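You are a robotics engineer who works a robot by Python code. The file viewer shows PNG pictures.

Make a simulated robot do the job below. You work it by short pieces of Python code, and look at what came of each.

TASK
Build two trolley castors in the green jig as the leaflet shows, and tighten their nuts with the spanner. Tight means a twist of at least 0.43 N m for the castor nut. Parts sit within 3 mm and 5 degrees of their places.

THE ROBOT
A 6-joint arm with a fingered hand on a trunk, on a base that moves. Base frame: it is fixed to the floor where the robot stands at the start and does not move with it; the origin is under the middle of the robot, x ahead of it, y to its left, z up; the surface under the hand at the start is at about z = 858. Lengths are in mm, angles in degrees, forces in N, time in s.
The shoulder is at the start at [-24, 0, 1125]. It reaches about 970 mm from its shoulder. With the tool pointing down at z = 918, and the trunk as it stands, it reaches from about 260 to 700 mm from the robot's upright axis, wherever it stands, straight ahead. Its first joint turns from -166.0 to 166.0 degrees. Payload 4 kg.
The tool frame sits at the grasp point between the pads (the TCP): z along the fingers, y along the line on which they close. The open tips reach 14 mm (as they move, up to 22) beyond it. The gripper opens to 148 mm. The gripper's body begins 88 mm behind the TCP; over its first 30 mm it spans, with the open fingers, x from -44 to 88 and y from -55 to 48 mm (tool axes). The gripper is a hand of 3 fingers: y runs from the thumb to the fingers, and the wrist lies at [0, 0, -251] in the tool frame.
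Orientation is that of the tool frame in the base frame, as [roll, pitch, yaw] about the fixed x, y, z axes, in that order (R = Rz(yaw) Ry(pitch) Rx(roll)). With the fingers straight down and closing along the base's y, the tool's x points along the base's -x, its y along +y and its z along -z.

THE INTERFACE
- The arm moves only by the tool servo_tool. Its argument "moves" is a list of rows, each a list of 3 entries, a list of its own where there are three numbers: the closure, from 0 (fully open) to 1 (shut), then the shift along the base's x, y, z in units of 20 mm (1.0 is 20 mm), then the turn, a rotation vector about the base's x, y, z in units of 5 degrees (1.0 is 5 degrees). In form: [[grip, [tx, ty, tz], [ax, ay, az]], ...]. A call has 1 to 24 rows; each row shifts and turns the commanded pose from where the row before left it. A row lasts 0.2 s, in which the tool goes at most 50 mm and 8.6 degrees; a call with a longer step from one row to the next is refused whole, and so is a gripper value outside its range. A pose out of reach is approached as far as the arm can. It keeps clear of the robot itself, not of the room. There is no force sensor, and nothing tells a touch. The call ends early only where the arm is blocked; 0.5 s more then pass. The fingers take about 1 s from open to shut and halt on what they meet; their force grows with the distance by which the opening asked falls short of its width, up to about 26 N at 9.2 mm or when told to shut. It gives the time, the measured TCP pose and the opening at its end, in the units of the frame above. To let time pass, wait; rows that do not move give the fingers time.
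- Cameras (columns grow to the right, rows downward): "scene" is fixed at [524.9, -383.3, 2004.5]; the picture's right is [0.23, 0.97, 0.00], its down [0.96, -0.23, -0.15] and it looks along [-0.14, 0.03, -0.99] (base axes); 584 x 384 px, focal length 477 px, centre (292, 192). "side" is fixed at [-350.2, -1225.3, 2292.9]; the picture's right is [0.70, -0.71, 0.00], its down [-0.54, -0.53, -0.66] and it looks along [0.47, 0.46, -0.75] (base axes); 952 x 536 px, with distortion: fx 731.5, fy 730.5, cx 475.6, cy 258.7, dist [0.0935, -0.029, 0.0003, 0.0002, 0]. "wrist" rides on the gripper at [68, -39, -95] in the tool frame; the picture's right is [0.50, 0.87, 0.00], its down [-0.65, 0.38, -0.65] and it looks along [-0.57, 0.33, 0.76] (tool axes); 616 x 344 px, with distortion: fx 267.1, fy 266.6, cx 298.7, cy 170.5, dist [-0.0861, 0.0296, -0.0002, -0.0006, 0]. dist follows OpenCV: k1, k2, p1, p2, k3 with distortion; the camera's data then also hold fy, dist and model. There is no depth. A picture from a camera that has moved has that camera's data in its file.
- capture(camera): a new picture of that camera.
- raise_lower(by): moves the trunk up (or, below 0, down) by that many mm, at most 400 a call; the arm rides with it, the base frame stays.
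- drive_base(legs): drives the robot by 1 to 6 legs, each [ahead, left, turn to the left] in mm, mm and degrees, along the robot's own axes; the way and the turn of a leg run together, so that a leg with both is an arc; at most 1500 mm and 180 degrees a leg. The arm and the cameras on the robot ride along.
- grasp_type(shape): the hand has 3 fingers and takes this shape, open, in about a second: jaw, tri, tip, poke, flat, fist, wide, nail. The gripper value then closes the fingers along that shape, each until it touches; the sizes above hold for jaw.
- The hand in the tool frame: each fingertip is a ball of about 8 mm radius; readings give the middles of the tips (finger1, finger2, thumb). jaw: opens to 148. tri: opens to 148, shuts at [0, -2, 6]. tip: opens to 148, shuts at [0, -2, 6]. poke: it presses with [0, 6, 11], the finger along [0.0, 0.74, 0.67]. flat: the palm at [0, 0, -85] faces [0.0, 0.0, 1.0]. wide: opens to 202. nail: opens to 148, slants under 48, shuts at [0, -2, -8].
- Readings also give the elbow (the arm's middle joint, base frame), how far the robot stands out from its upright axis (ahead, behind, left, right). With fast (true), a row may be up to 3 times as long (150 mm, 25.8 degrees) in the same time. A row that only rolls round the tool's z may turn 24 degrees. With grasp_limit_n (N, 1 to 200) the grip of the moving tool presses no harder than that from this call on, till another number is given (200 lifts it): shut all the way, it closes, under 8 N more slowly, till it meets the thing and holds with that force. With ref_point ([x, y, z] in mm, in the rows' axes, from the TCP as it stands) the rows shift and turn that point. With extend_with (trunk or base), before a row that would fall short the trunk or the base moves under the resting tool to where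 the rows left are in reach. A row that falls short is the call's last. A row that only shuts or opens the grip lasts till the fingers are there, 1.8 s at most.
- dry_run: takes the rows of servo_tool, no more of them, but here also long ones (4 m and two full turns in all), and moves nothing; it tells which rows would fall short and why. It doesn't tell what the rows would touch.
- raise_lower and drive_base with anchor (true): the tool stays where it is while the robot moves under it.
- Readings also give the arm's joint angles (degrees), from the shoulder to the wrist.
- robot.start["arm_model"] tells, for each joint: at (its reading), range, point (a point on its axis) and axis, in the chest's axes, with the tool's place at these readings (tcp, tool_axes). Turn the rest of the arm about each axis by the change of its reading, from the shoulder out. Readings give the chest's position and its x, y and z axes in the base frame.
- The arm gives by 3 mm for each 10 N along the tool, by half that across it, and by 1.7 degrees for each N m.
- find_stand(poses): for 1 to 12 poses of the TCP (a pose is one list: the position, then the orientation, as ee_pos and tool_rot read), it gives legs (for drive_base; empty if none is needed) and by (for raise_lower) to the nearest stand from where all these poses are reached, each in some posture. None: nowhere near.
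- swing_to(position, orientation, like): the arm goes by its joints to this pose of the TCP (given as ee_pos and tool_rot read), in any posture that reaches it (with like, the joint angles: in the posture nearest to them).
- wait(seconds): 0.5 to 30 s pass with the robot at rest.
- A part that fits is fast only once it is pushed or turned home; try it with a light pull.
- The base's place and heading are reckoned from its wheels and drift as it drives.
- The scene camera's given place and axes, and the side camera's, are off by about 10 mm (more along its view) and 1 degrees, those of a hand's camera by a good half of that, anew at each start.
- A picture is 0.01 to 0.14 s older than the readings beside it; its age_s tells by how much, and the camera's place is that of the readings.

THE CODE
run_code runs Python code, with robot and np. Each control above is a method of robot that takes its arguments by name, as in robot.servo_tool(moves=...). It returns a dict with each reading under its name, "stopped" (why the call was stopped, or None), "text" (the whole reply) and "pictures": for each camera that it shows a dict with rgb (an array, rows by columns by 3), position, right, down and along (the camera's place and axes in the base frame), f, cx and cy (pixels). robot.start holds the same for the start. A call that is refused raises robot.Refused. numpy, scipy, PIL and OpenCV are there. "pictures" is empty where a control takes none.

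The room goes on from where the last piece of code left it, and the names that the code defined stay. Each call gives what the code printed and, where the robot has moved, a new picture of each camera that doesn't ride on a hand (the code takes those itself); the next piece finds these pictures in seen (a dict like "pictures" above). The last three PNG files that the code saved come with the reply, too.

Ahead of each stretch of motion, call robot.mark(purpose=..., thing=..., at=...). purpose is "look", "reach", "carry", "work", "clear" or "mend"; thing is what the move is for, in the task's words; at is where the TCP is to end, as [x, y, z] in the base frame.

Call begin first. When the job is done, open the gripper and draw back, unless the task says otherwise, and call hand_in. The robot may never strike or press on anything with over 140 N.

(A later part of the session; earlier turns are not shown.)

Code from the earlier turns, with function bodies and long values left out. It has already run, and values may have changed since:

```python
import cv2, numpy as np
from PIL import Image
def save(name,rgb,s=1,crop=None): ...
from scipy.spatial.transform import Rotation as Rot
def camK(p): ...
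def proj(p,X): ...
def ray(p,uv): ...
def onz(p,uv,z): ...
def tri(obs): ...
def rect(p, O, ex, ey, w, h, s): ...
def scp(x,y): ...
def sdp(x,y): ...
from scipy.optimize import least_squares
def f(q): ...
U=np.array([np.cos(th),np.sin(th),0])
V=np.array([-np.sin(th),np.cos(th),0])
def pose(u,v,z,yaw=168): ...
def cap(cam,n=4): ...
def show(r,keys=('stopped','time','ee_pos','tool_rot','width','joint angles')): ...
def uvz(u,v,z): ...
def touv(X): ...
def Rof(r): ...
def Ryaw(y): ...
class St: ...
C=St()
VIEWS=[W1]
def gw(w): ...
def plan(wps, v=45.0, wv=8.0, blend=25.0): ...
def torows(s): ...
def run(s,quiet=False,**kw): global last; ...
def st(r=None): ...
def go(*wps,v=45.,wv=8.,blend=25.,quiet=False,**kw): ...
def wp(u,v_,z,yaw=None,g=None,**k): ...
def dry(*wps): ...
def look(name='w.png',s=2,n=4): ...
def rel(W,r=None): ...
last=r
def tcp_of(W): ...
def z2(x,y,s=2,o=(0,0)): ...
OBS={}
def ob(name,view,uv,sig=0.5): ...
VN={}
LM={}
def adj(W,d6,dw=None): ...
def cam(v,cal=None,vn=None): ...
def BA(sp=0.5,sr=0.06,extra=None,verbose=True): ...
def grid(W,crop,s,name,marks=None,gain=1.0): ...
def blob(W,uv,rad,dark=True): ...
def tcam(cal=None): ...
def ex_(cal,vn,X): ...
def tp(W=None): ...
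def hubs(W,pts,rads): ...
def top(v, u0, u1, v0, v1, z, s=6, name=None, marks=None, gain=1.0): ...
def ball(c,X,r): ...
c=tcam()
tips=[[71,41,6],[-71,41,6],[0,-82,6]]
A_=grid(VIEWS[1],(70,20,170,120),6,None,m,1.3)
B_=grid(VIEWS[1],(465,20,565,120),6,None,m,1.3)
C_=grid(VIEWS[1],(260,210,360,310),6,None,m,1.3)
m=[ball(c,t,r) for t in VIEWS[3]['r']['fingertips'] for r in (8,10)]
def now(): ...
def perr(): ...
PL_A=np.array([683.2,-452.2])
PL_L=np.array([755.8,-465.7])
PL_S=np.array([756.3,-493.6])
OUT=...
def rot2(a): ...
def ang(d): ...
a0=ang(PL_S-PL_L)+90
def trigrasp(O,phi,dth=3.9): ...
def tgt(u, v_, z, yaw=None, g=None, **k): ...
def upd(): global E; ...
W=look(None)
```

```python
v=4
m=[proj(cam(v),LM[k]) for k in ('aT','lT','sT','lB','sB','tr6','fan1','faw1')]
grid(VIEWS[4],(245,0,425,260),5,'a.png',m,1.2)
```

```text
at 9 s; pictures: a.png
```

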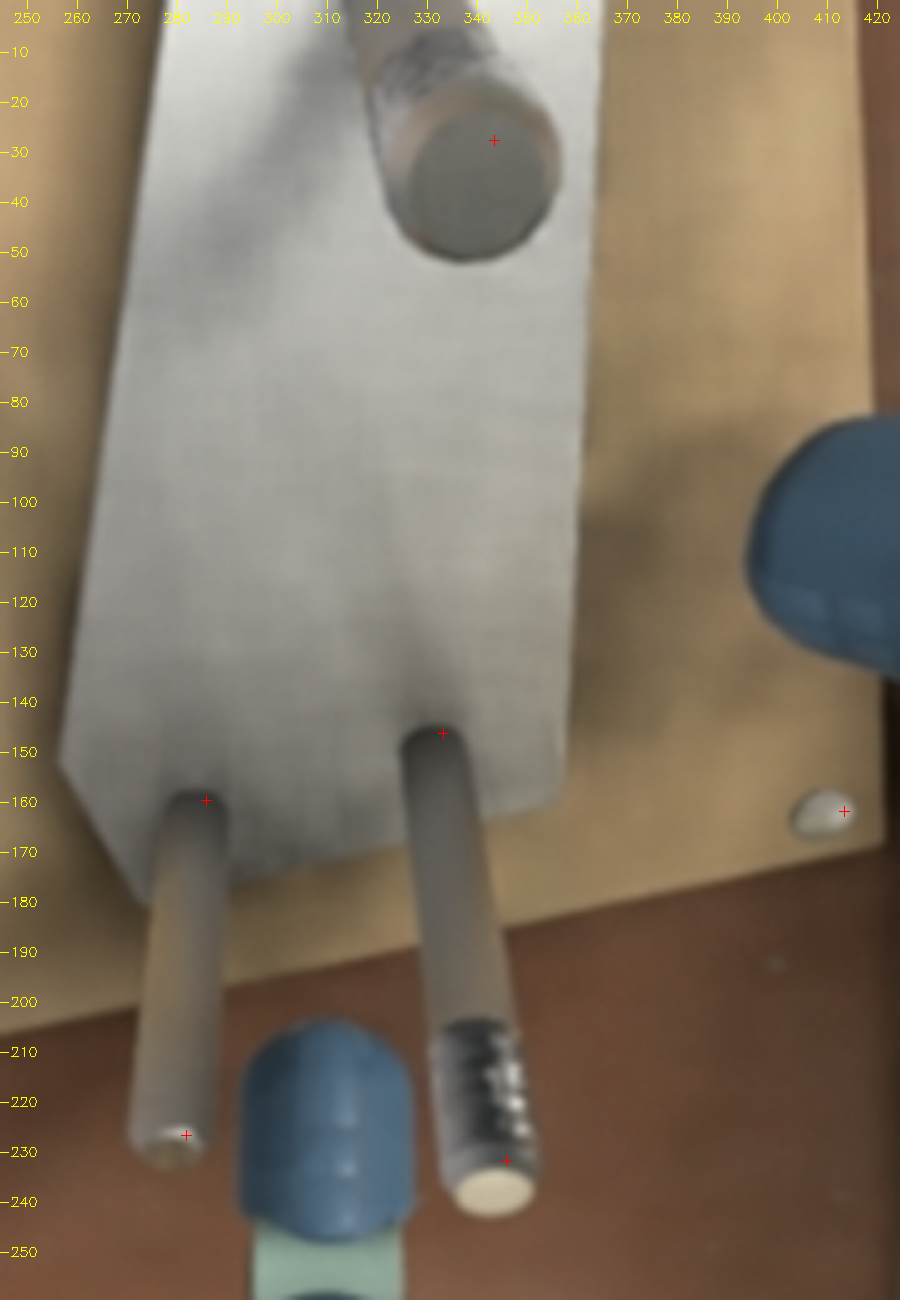

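```python
ob('aT',4,(339.7,36.8),1.);ob('lT',4,(343.3,238));ob('sT',4,(278.5,230.3),.8);ob('lB',4,(331.3,149.5));ob('sB',4,(283.5,162.3));ob('tr6',4,(409.3,162.3));ob('faw1',4,z2(1166,227));ob('fan1',4,z2(1199,340));ob('tr3',4,z2(97,407),1.)
ob('pc1',4,(357.5,158.5),.7);ob('pc2',4,(256.3,152),.7);ob('pc1',3,(330.6,95.7),.7);ob('pc1',2,(349,106.3),.7);ob('pc2',2,(288,113),.7)
BA(extra=ex_,verbose=False,sp=.9,sr=.08)
def truep(v):
    W=adj(VIEWS[v],np.zeros(6),VN.get(v));return tcp_of(W)
for v in range(1,5):
    W=VIEWS[v];c=W['cmd'][0]
    print(v,'cam',touv(tcp_of(W)[0]-c).round(2),'ee',touv(np.array(W['r']['ee_pos'])-c).round(2),'BA',touv(truep(v)[0]-c).round(2),VN[v][3:].round(2))
for k in ['aT','lT','sT','aB','lB','sB','pc1','pc2','h1','h2','h3','h4','h5','h6','tr6','tr3']:print(k,touv(LM[k]).round(1),{v:round(float(np.linalg.norm(proj(cam(v),LM[k])-o[0])),1) for v,o in OBS[k].items()})
```

```text
he [-6.92 -0.08  0.62 -0.27 -0.11 -0.93] sd [0.57 1.28 1.92 0.17 0.18 0.11] rms 2.14
1 cam [ 2.4   1.86 -1.31] ee [ 2.2   0.94 -0.3 ] BA [ 2.98  1.5  -1.92] [ 0.01 -0.01 -0.01]
2 cam [ 0.06  2.01 -4.12] ee [ 0.64  1.82 -3.8 ] BA [ 0.36  1.88 -4.27] [-0.01  0.03 -0.05]
3 cam [-0.07  4.28 -2.77] ee [ 0.49  2.55 -2.4 ] BA [-0.06  3.77 -1.66] [ 0.02 -0.01 -0.04]
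4 cam [ 1.18  1.94 -2.16] ee [-0.26  2.73 -2.37] BA [ 0.87  3.06 -2.59] [-0.02 -0.03  0.12]
aT [ 683.9 -452.4  924.4] {2: 0.5, 0: 1.5, 'D': 0.3, 4: 1.0}
lT [ 754.5 -465.8  926.8] {2: 0.4, 0: 1.0, 'D': 0.1, 3: 0.4, 4: 0.2}
sT [ 755.3 -493.2  916.9] {2: 0.2, 0: 0.3, 'D': 0.0, 4: 0.3}
aB [ 683.  -452.2  869.2] {2: 0.1, 0: 0.7, 'D': 0.2}
lB [ 754.9 -465.9  869.6] {2: 0.2, 0: 0.9, 'D': 0.2, 3: 0.1, 4: 0.1}
sB [ 755.6 -493.7  869.9] {2: 0.1, 0: 0.3, 'D': 0.1, 3: 0.1, 4: 0.0}
pc1 [ 765.8 -453.3  869.3] {4: 0.5, 3: 0.1, 2: 0.9}
pc2 [ 746.1 -506.7  867.2] {4: 0.0, 2: 0.0}
h1 [ 456.1 -290.4  871.3] {'S': 0.1, 'D': 0.1}
h2 [ 527.4 -334.5  871.8] {'S': 0.2, 'D': 0.1, 0: 0.1}
h3 [ 527.7 -306.5  871.5] {'S': 0.2, 'D': 0.2, 0: 0.0}
h4 [ 456.  -141.6  871. ] {'S': 0.2, 'D': 0.2, 0: 0.2}
h5 [ 528.  -184.1  869.8] {'S': 0.5, 'D': 0.1, 0: 0.1, 'W0': 0.7}
h6 [ 527.6 -156.7  870.5] {'S': 0.0, 'D': 0.2, 0: 0.2, 'W0': 0.2}
tr6 [ 785.6 -422.5  860.4] {3: 0.3, 0: 0.7, 4: 0.2}
tr3 [ 785.7 -695.5  859.9] {'S': 0.4, 'D': 0.1, 0: 0.2, 2: 0.8, 4: 41.0}
at 9 s; pictures: none, as the robot has not moved
```

```python
del OBS['tr3'][4]
E=np.array([0.7,2.8,-2.4])
go(tgt(741.6,-471.9,874.3,v=12))
go(dict(g=1.0),grasp_limit_n=15)
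W=look('a.png')
```

```text
t9.8 uvz [ 740.  -473.   873.3] err [-0.9  1.7 -3.4] yaw 120.2 rerr [ 0.2  -0.22 -0.25] w 77.9 g0.473 J [22.6, 57.4, 0.0, 53.5, 3.6, 62.0, -66.0] tips [[41.2, 22.5, 6.7], [-40.2, 22.0, 5.7], [-0.2, -46.3, 5.5]]
t11.2 uvz [ 740.8 -474.1  878.9] err [-0.1  0.6  2.2] yaw 120.2 rerr [-0.22 -0.06 -0.05] w 49.5 g1.000 J [22.5, 57.3, 0.0, 53.0, 3.1, 62.6, -65.8] tips [[23.9, 15.8, 4.3], [-24.6, 15.2, 4.1], [0.1, -29.4, 3.9]]
view 5
at 11 s; pictures: scene, side, a.png
```

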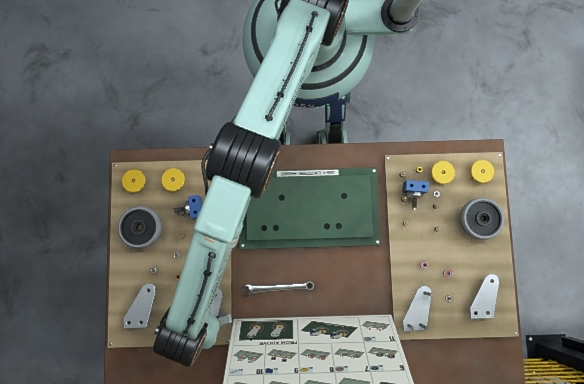

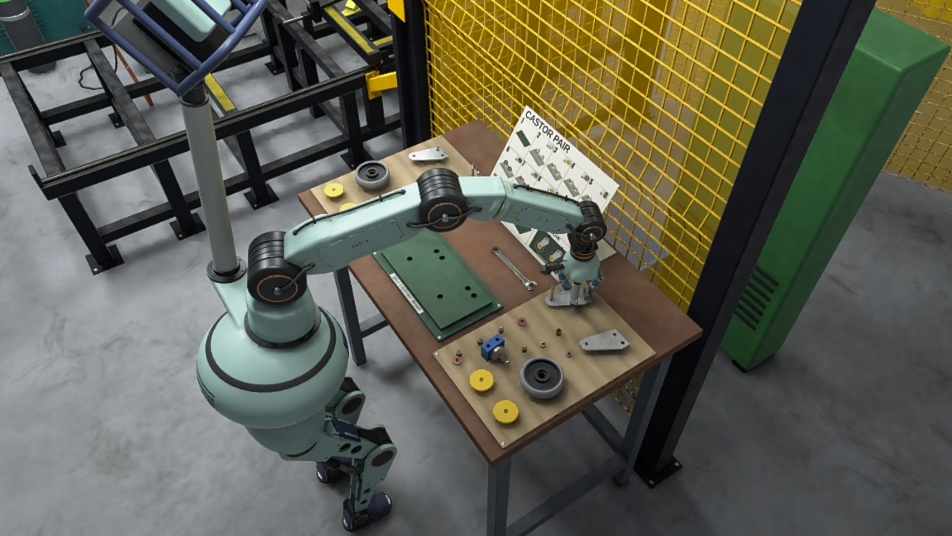

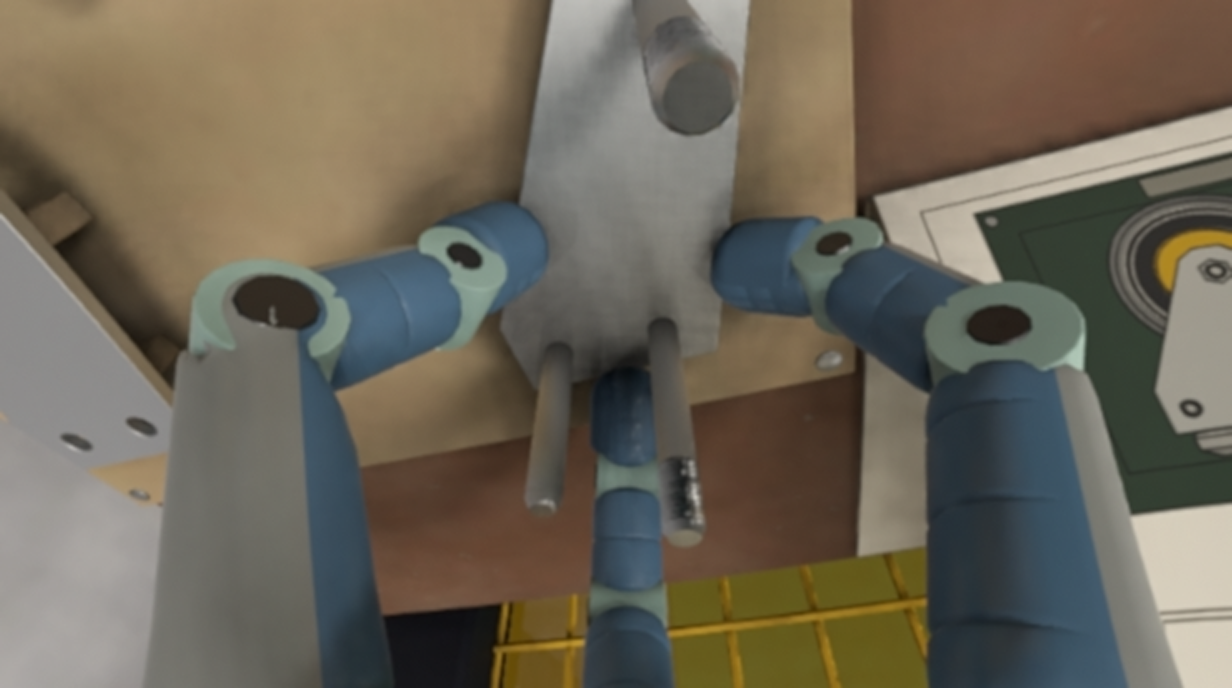

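```python
v=5
m=[proj(cam(v),LM[k]) for k in ('aT','lT','sT','lB','sB','tr6','pc1','pc2')]+[ball(tcam(),t,8) for t in last['fingertips']]
grid(VIEWS[5],(215,0,435,285),5,'a.png',m,1.2)
print(tp())
```

```text
[ 741.60649578 -472.11205519  877.94145608]
at 11 s; pictures: a.png
```

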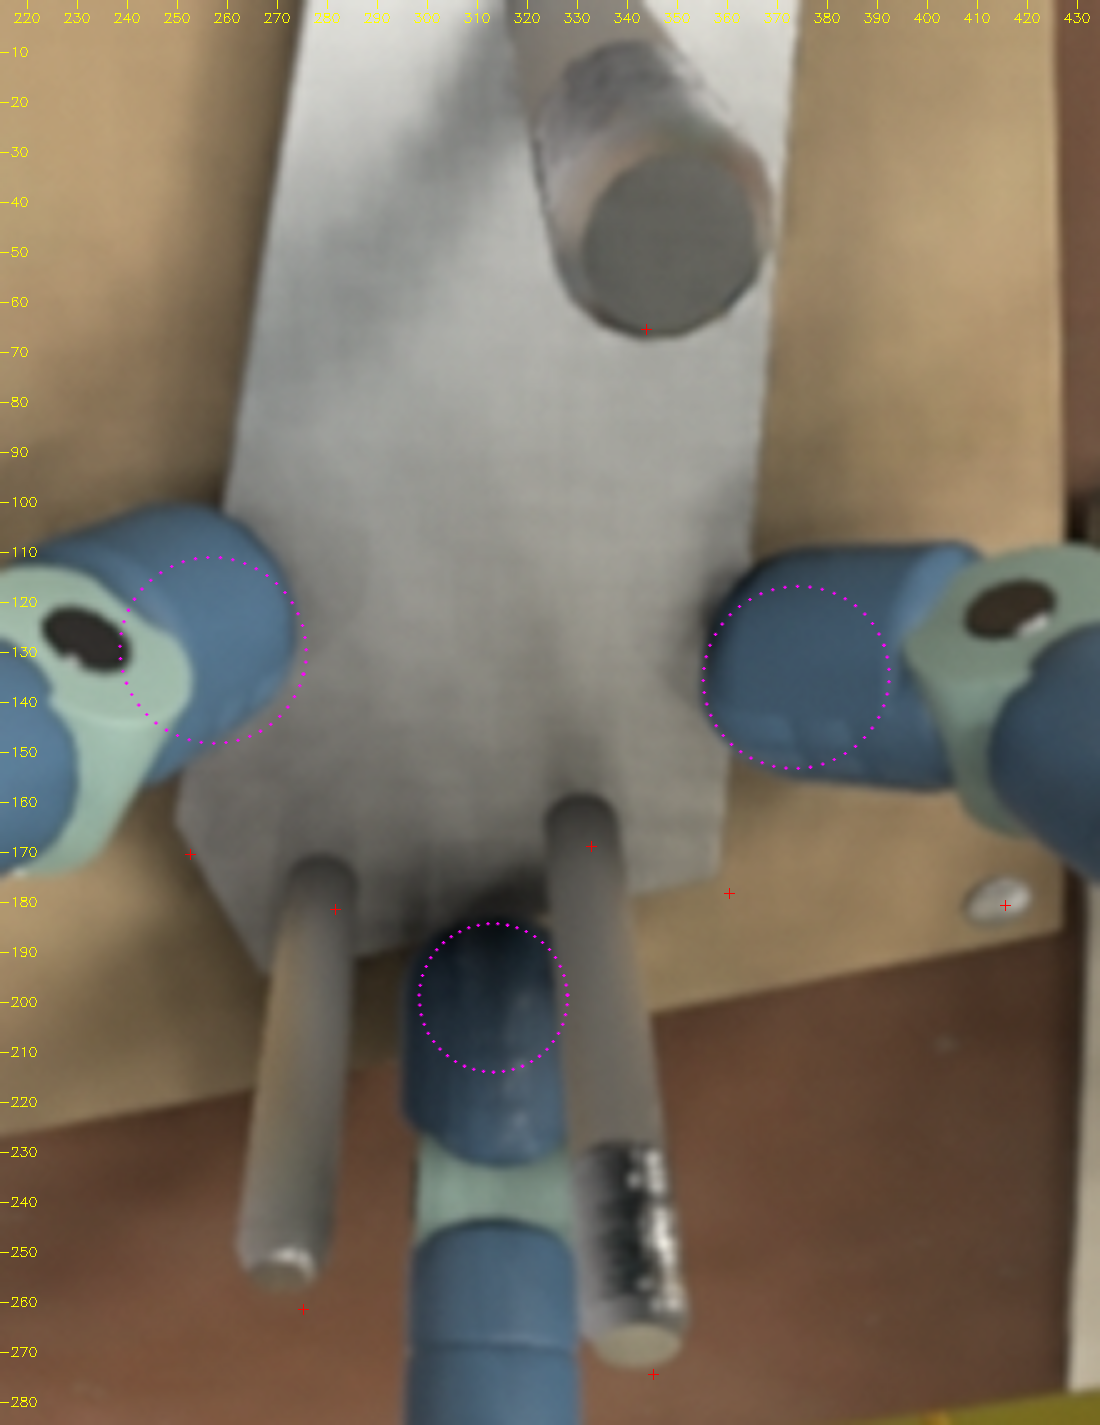

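```python
BA(extra=ex_,verbose=False,sp=.8,sr=.08)
names=['aT','lT','sT','lB','sB','pc1','pc2']
px=np.array([(348.3,48.5),(342,268.5),(270.5,254.3),(330.8,163.8),(279.3,175.8),(357.7,174.5),(249.5,164.3)])
Xw=np.array([LM[k] for k in names]);Xw[-2:,2]=LM['lB'][2]
for k,X in zip(names,Xw):print(k,touv(X).round(1))
def pnp(c,Xw,px,R0,t0,w=None):
    def f(x): return ((proj(c,(Rot.from_rotvec(x[3:],degrees=True).apply(Xw-Xw.mean(0))+Xw.mean(0)-t0)@R0+x[:3])-px)*(1 if w is None else np.array(w)[:,None])).ravel()
    r=least_squares(f,np.zeros(6));x=r.x
    return (lambda X:(Rot.from_rotvec(x[3:],degrees=True).apply(X-Xw.mean(0))+Xw.mean(0)-t0)@R0+x[:3]),r
t0,R0=tcp_of(VIEWS[5])
F,r=pnp(tcam(),Xw,px,R0,t0,[.3,1,1,1,1,1,1]);print(r.x.round(2),r.fun.round(1))
Ow=np.array([uvz(a,b,LM['lB'][2]) for a,b in OUT]);Ot=F(Ow);print(Ot.round(1))
for t,(i,j) in zip(last['fingertips'],((0,1),(1,2),(3,4))):
    e=Ot[j]-Ot[i];e/=np.linalg.norm(e);d=np.array(t)-Ot[i];d-=e*(d@e);print(t,d.round(1),np.linalg.norm(d).round(1))
```

```text
he [-6.93  0.03  0.73 -0.24 -0.11 -0.93] sd [0.56 1.25 1.86 0.16 0.17 0.11] rms 0.43
aT [ 683.9 -452.4  924.3]
lT [ 754.9 -466.   926.4]
sT [ 755.6 -493.5  916.5]
lB [ 755.4 -466.   868.7]
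sB [ 756.1 -494.   869. ]
pc1 [ 766.3 -453.4  868.7]
pc2 [ 746.8 -507.3  868.7]
[ 2.03 -2.26  0.94  0.59 -0.14 -1.93] [ 0.6  0.  -0.6 -0.1 -0.  -0.3  0.2 -0.4 -0.2 -1.   0.8 -0.1 -0.3  1.9]
[[ 66.8 -16.9   9.6]
 [ -0.6  29.3   9.9]
 [-39.4  -6.   10.6]
 [-24.3 -22.7  10.6]
 [ 54.4 -46.8  10. ]
 [ 64.9 -44.4   9.8]
 [ 73.5 -36.8   9.7]
 [ 73.7 -25.5   9.6]]
[23.9, 15.8, 4.3] [ 1.5  2.2 -5.5] 6.1
[-24.6, 15.2, 4.1] [-3.9  4.2 -6.1] 8.4
[0.1, -29.4, 3.9] [ 0.2  0.8 -6.5] 6.5
at 11 s; pictures: none, as the robot has not moved
```

```python
O2=touv(Ot@R0.T+t0)[:,:2];x,_=trigrasp(O2,-19,3.0);print(x)
robot.mark(purpose='mend',thing='fork plate (right): grip again, lower',at=list(uvz(x[0],x[1],870)))
go(dict(g=gw(76)),dict(g=gw(76)),quiet=True)
go(tgt(x[0],x[1],869.6,119.25,v=3))
go(dict(g=1.0),grasp_limit_n=12)
W=look('a.png');print(tp())
```

```text
[ 738.6188959  -471.30294096   34.89348238]
t13.2 uvz [ 739.9 -472.5  873.1] err [2.  1.6 1.1] yaw 119.2 rerr [ 0.07 -0.08  0.15] w 76.6 g0.486 J [22.6, 57.3, 0.0, 53.8, 3.4, 61.8, -65.3] tips [[39.2, 23.4, 6.2], [-39.1, 23.0, 6.1], [0.0, -46.3, 5.9]]
t14.6 uvz [ 739.  -473.1  872.1] err [1.1 1.  0.1] yaw 119.2 rerr [0.01 0.14 0.05] w 54.3 g1.000 J [22.6, 57.5, 0.0, 53.6, 3.3, 62.0, -65.2] tips [[29.0, 17.3, 4.5], [-29.1, 16.6, 5.4], [0.0, -33.5, 4.2]]
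view 6
[ 738.99368476 -473.47887659  870.92981345]
at 15 s; pictures: scene, side, a.png
```

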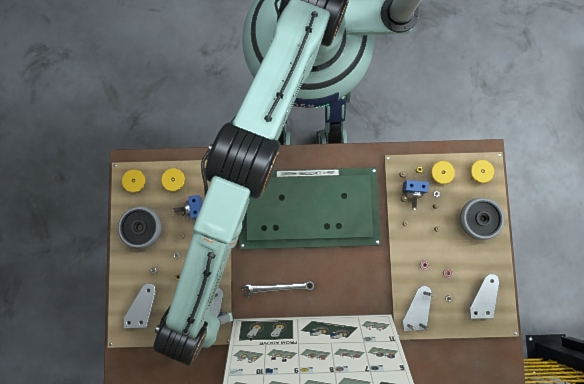

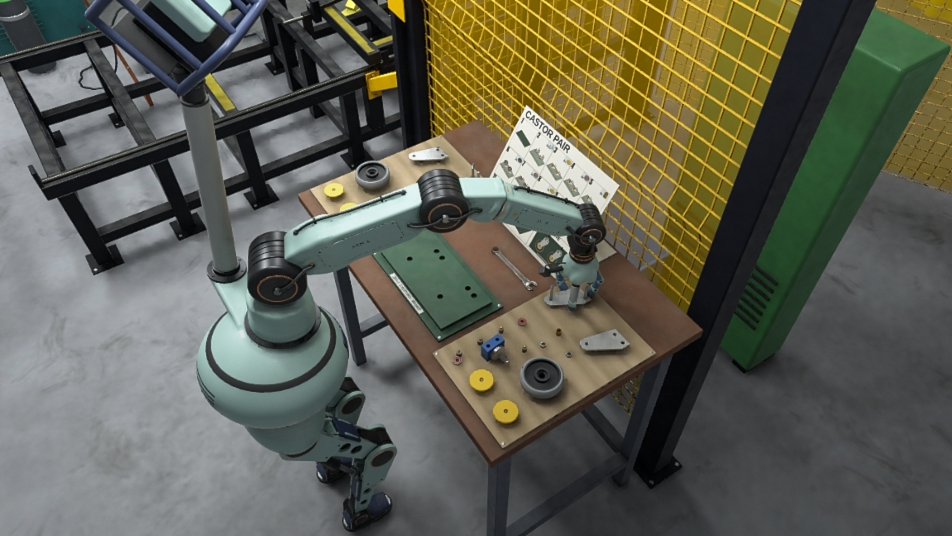

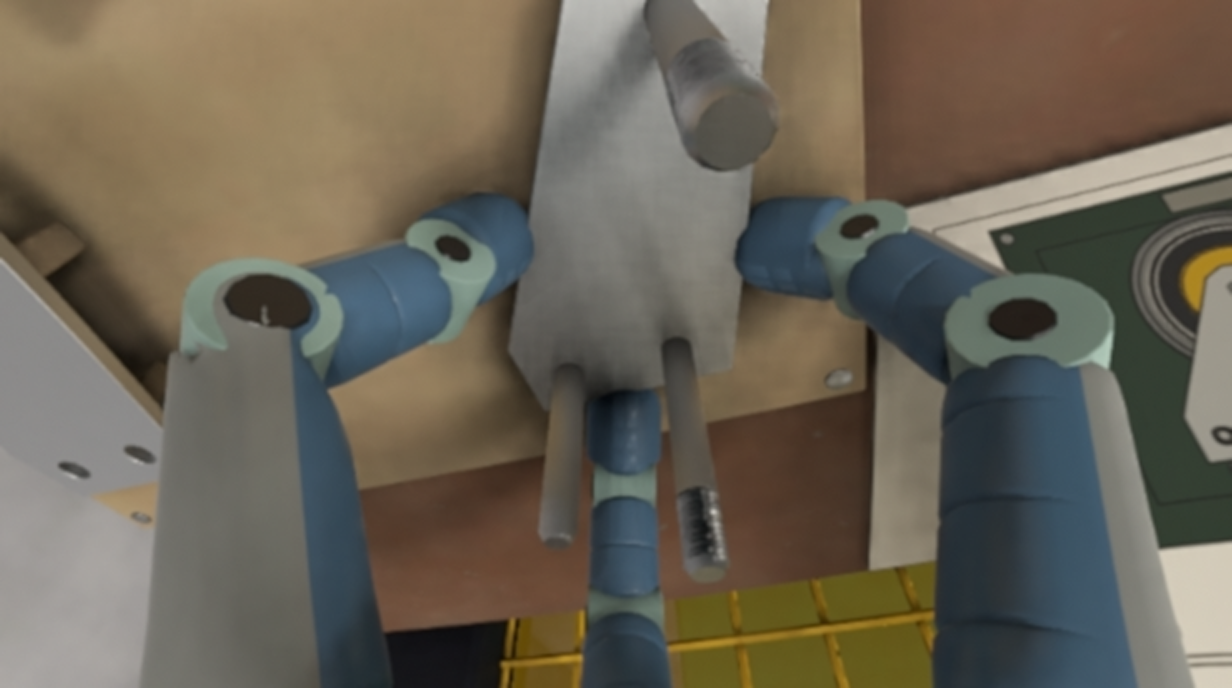

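```python
robot.mark(purpose='carry',thing='fork plate (right)',at=list(uvz(513,-312,885)))
go(tgt(739,-472,897,v=8))
W=look('a.png')
```

```text
t15.7 uvz [ 741.7 -474.9  897.7] err [ 3.4 -0.1 -1.7] yaw 119.2 rerr [-0.    0.    0.05] w 53.1 g1.000 J [22.8, 55.7, 0.0, 52.8, 3.3, 64.5, -65.2] tips [[29.0, 17.3, 4.5], [-28.3, 16.9, 4.9], [0.4, -34.3, 5.8]]
view 7
at 16 s; pictures: scene, side, a.png
```

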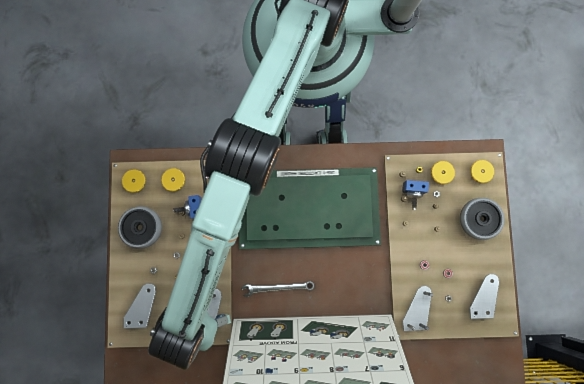

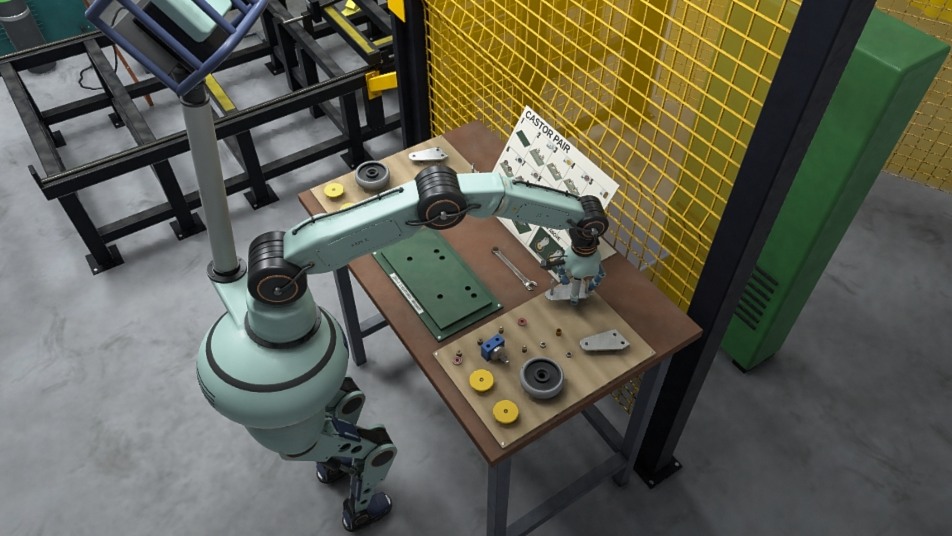

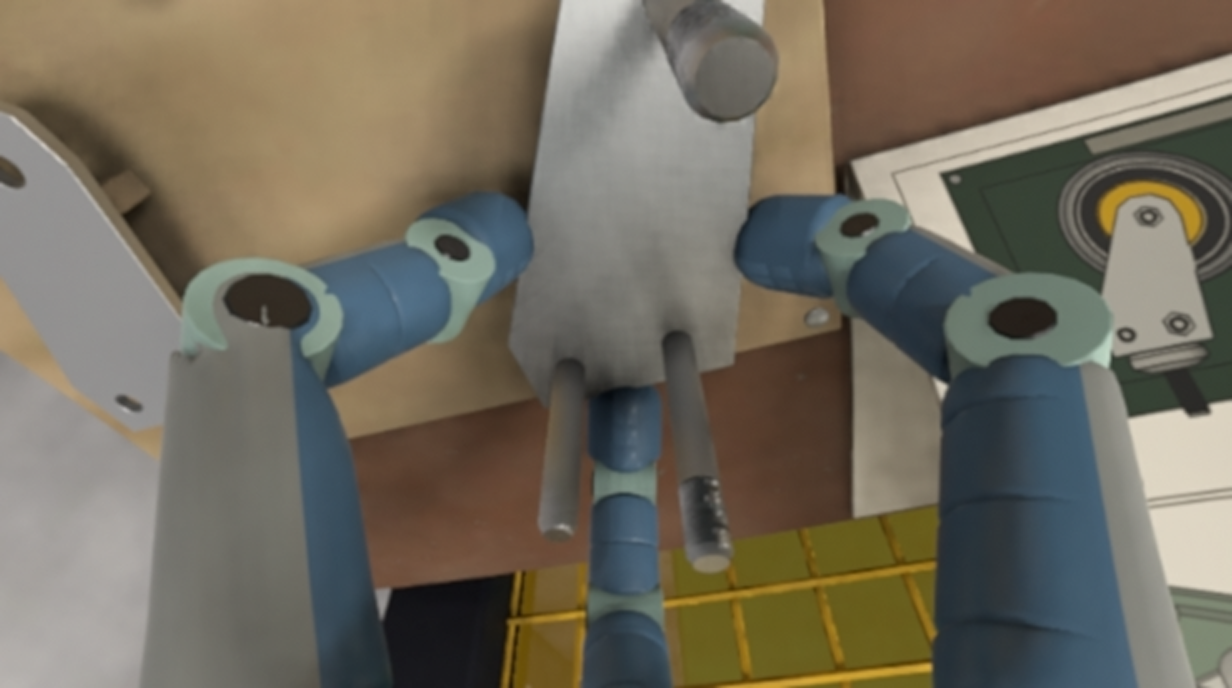

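```python
E=np.array([1.5,1.5,-2.])
go(tgt(725,-472,935,v=25),tgt(515,-400,948,118,v=35))
W=look('a.png');print(tp())
v=len(VIEWS)-1
grid(W,(230,0,500,300),5,'b.png',[proj(cam(v),LM[k]) for k in ('h1','h2','h3','jigBL','spr')],1.2)
```

```text
t17.8 uvz [ 512.8 -400.4  948.9] err [-0.7  1.1 -1.1] yaw 118.0 rerr [-0.17 -0.27  0.1 ] w 0.0 g1.000 J [25.9, 18.7, 0.0, 116.2, 5.3, 37.9, -69.9] tips [[7.2, 4.2, 7.1], [-7.7, 5.1, 6.6], [-0.6, -8.2, 6.9]]
view 8
[ 513.81195675 -401.06605869  947.39931546]
at 18 s; pictures: scene, side, a.png, b.png
```

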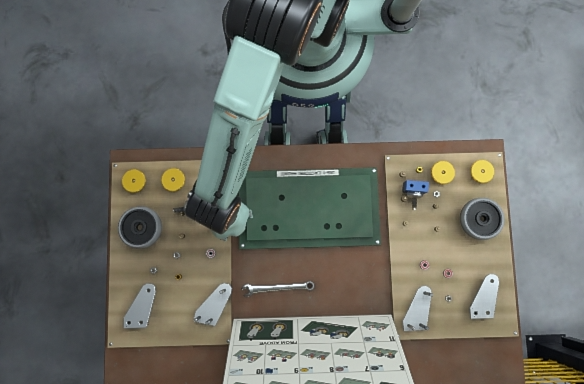

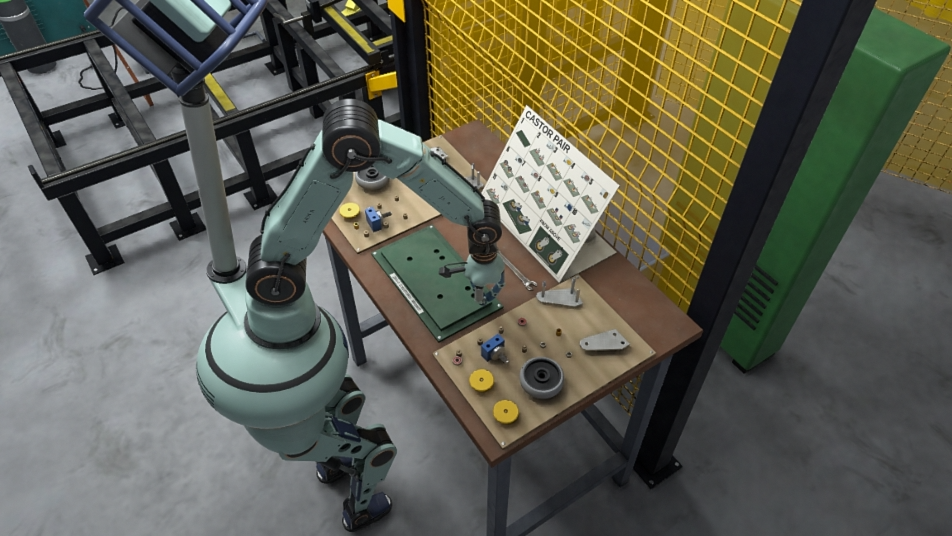

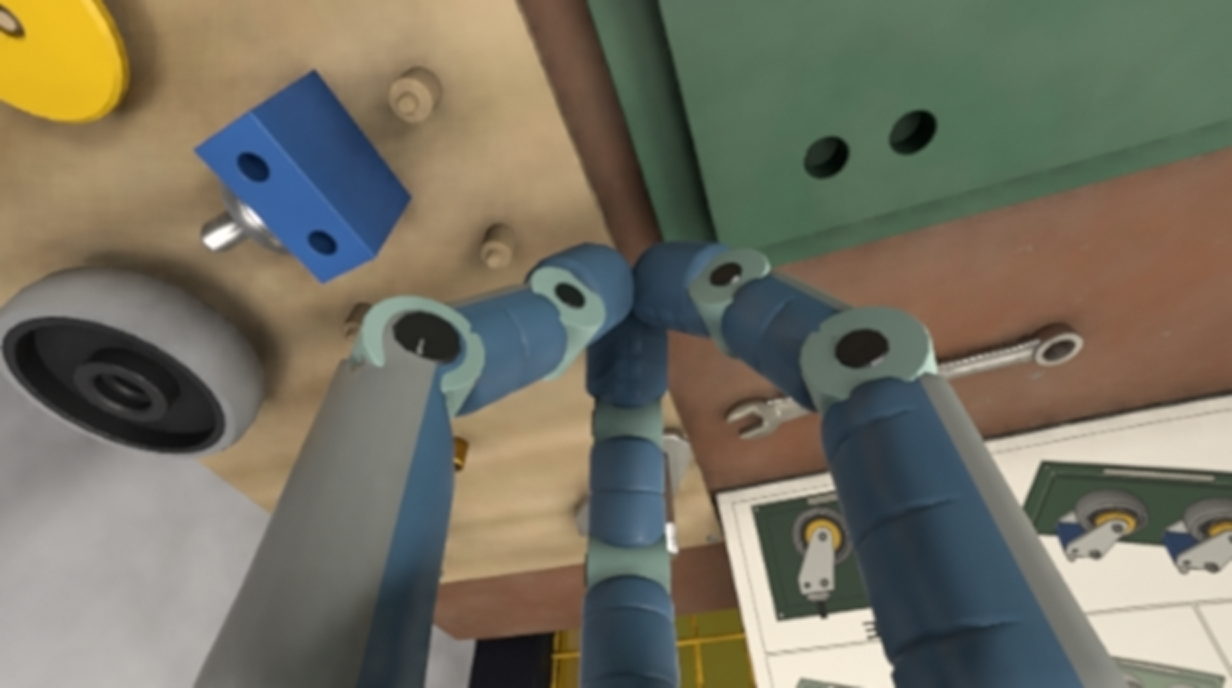

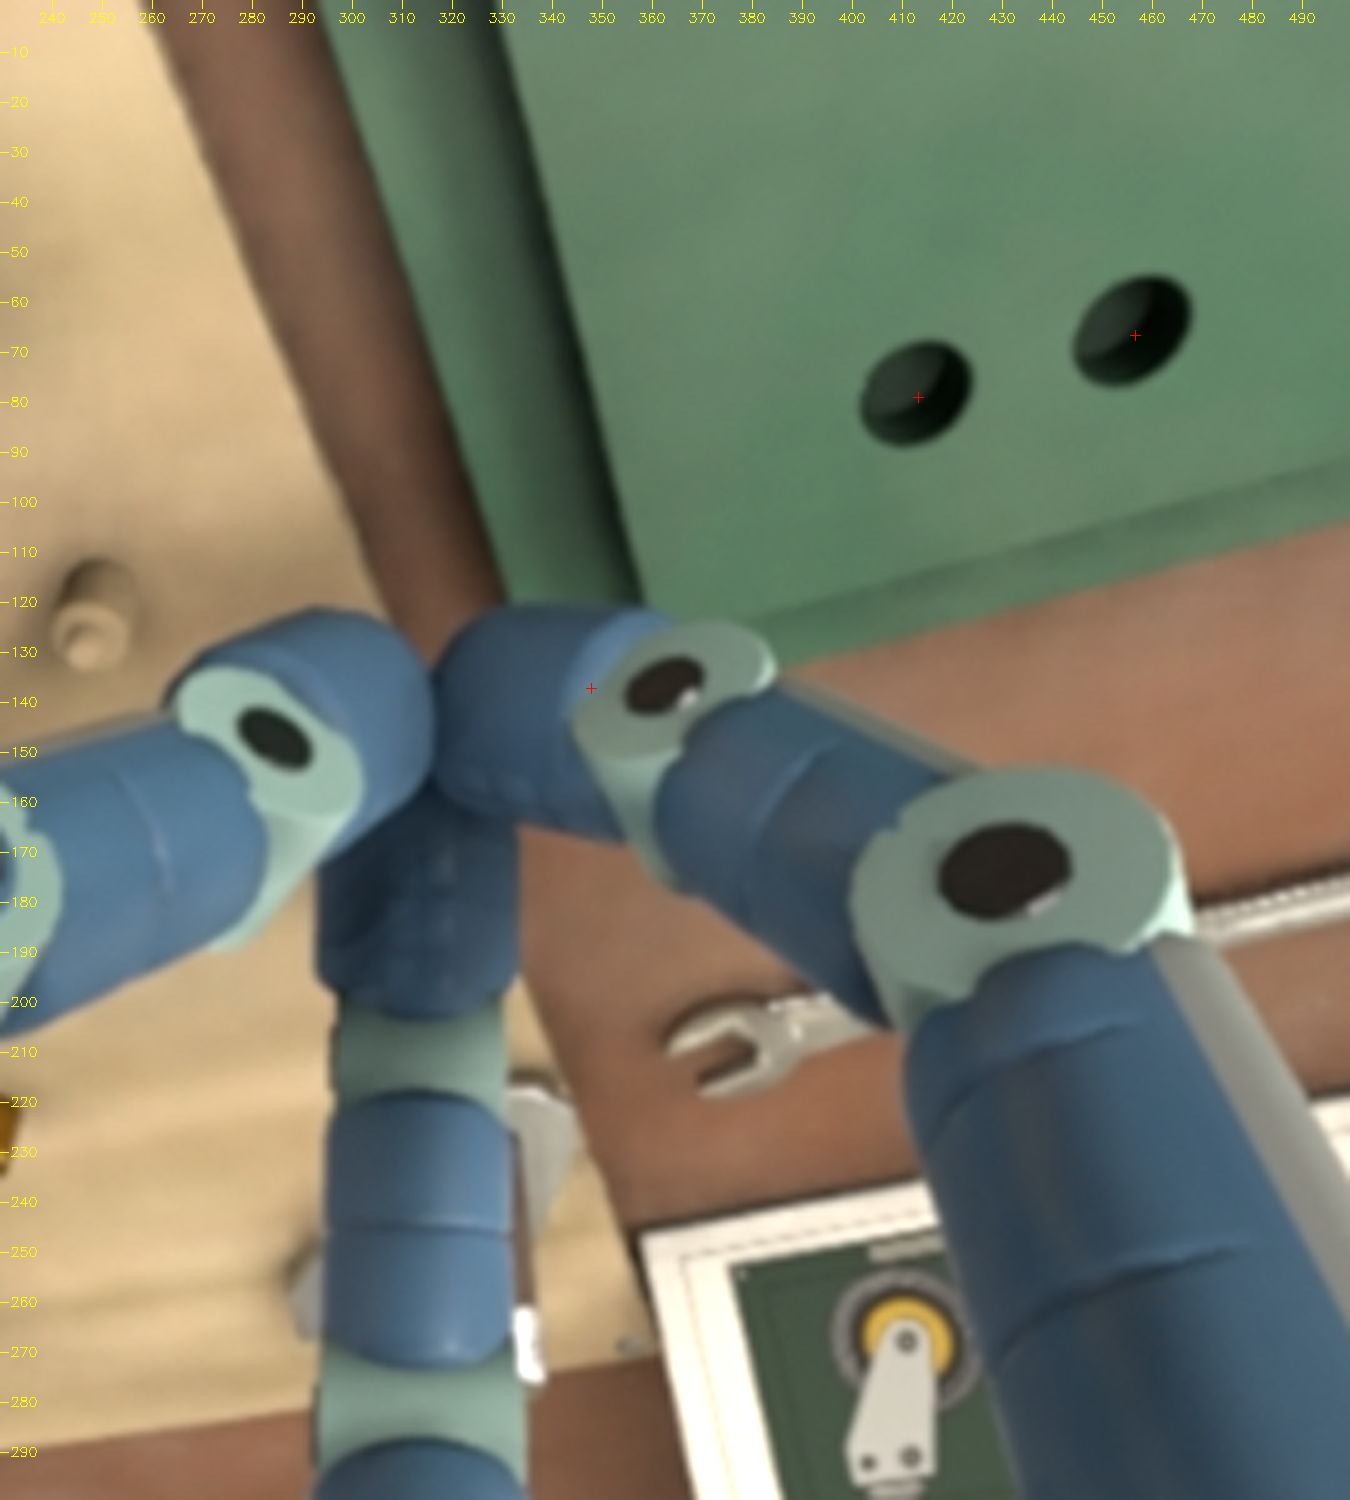

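```python
ims=[grid(VIEWS[v],(245,0,400,300),5,None,None,1.2) for v in (6,7)]
Image.fromarray(np.hstack(ims)).save('a.png')
S2=cap('scene',8);D2=cap('side',8)
def fix(v,img):
    q=cam(v);q['rgb']=img['rgb'];return q
Image.fromarray(np.hstack([top(fix('S',S2),640,790,-530,-400,868,6),top(fix('D',D2),640,790,-530,-400,868,6)])).save('b.png')
```

```text
at 18 s; pictures: a.png, b.png
```

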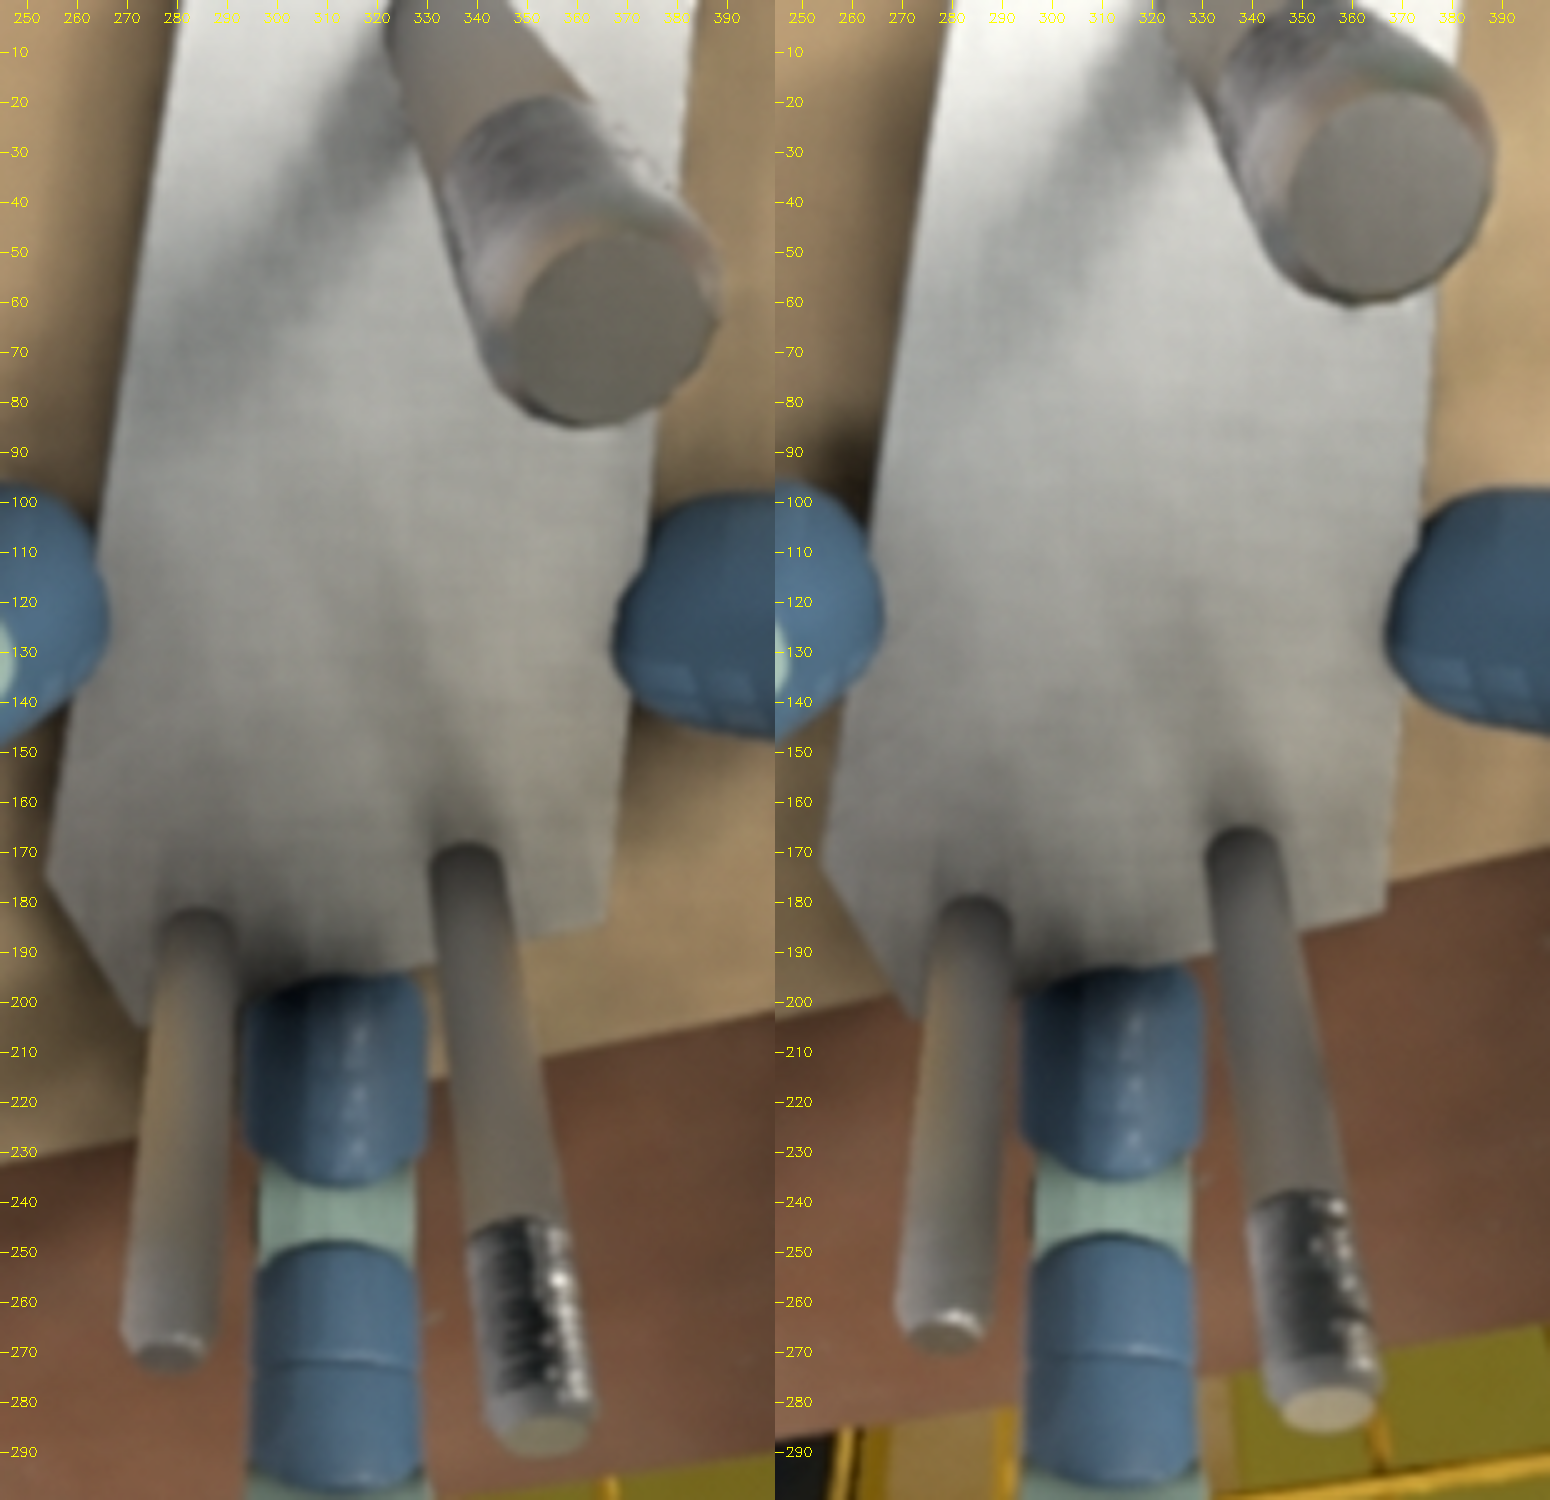

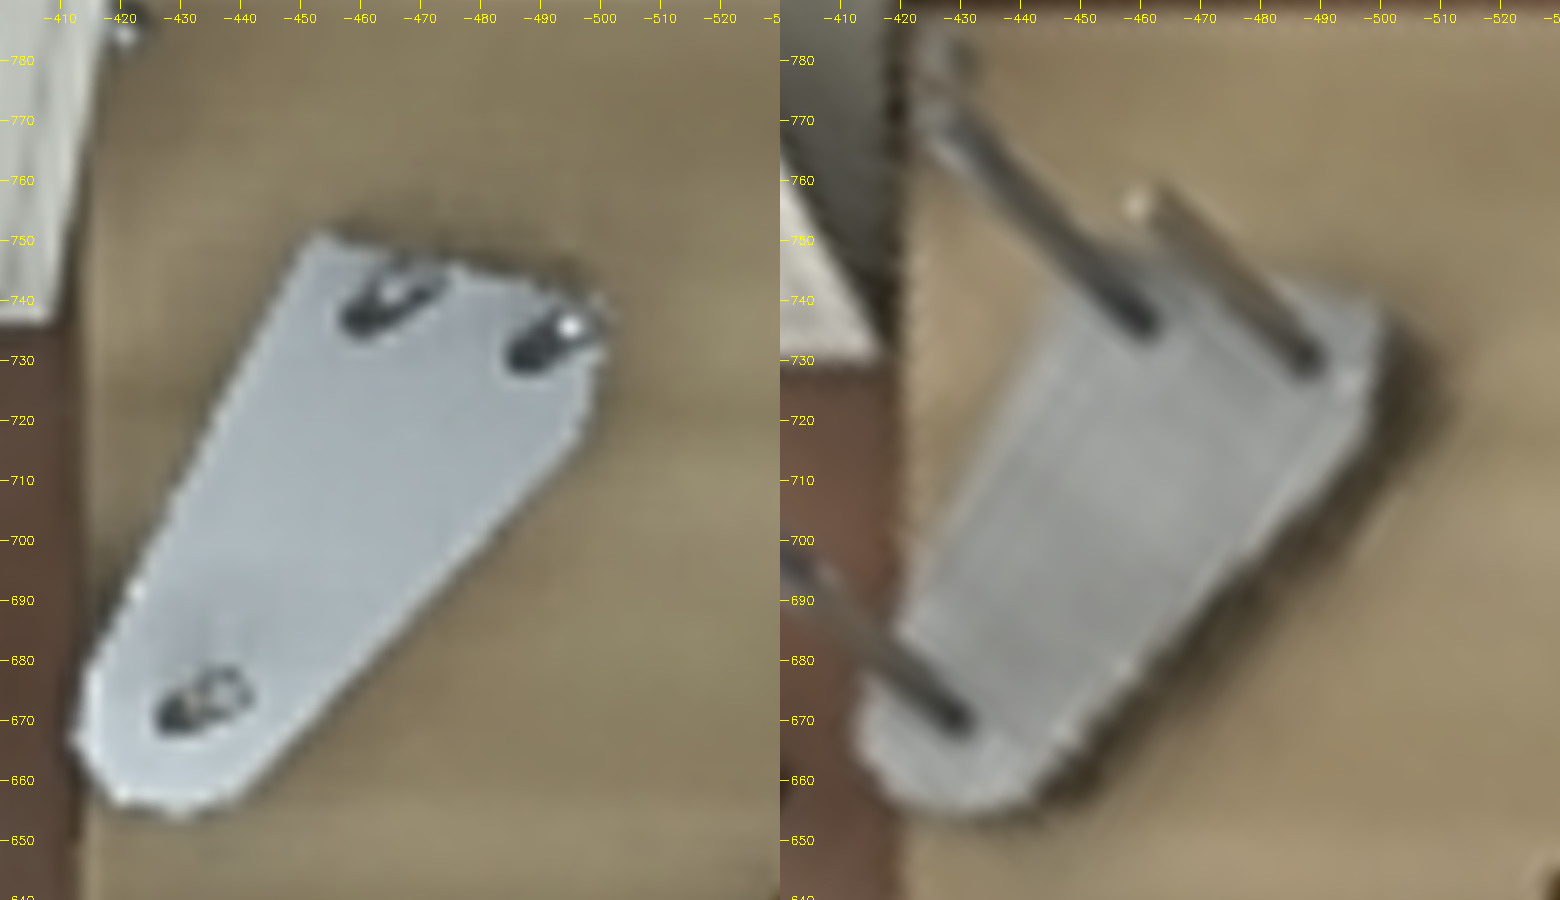

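```python
pxs={6:[(367.7,65.5),(353.3,286.7),(278,270.7),(337.8,173),(284,186),(365.5,183.3),(253.7,174.7)],7:[(367,39),(355,281.2),(278.6,266.8),(338,170),(284,183.5),(366.8,181.3),(254.3,172)]}
for v in (6,7):
    t0,R0=tcp_of(VIEWS[6])
    F,r=pnp(tcam(),Xw,np.array(pxs[v]),R0,t0,[.4,1,1,1,1,1,1]);print(v,r.x.round(2),r.fun.round(1))
    Ot=F(Ow);print(Ot[[0,1,2,3,4]].round(1).tolist())
    for t,(i,j) in zip(VIEWS[v]['r']['fingertips'],((0,1),(1,2),(3,4))):
        e=Ot[j]-Ot[i];e/=np.linalg.norm(e);d=np.array(t)-Ot[i];d-=e*(d@e);print(t,d.round(1),np.linalg.norm(d).round(1))
c=tcam();m=[ball(c,t,8) for t in ([7,4,6.5],[-7,4,6.5],[0,-8,6.5])]
grid(VIEWS[8],(250,105,400,225),9,'a.png',m,1.4)
```

```text
6 [ 3.39 -2.23  1.61  0.52  0.18 -1.94] [ 0.4 -0.  -0.6 -0.1 -0.1 -0.3  0.  -0.3  0.3 -1.1  0.6 -0.1 -0.4  1.9]
[[67.3, -15.1, 3.4], [0.6, 32.1, 3.6], [-38.8, -2.6, 4.0], [-23.9, -19.6, 4.0], [54.4, -44.9, 3.6]]
[29.0, 17.3, 4.5] [2.5 3.5 1. ] 4.4
[-29.1, 16.6, 5.4] [-5.3  6.   1.5] 8.2
[0.0, -33.5, 4.2] [-1.8 -5.6  0.3] 5.9
7 [ 5.48 -3.26  2.08 -0.27 -1.4  -1.73] [ 0.5  0.1 -0.4 -0.1 -0.7 -0.4  0.6 -0.2  0.7 -0.9  0.4 -0.5 -0.8  2.2]
[[68.7, -16.0, 5.9], [2.2, 31.4, 3.7], [-37.3, -3.2, 3.6], [-22.5, -20.1, 4.3], [55.7, -45.7, 6.3]]
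[29.0, 17.3, 4.5] [2.4 3.3 0. ] 4.1
[-28.3, 16.9, 4.9] [-6.   6.9  1.3] 9.3
[0.4, -34.3, 5.8] [-2.  -6.   0.9] 6.4
at 18 s; pictures: a.png
```

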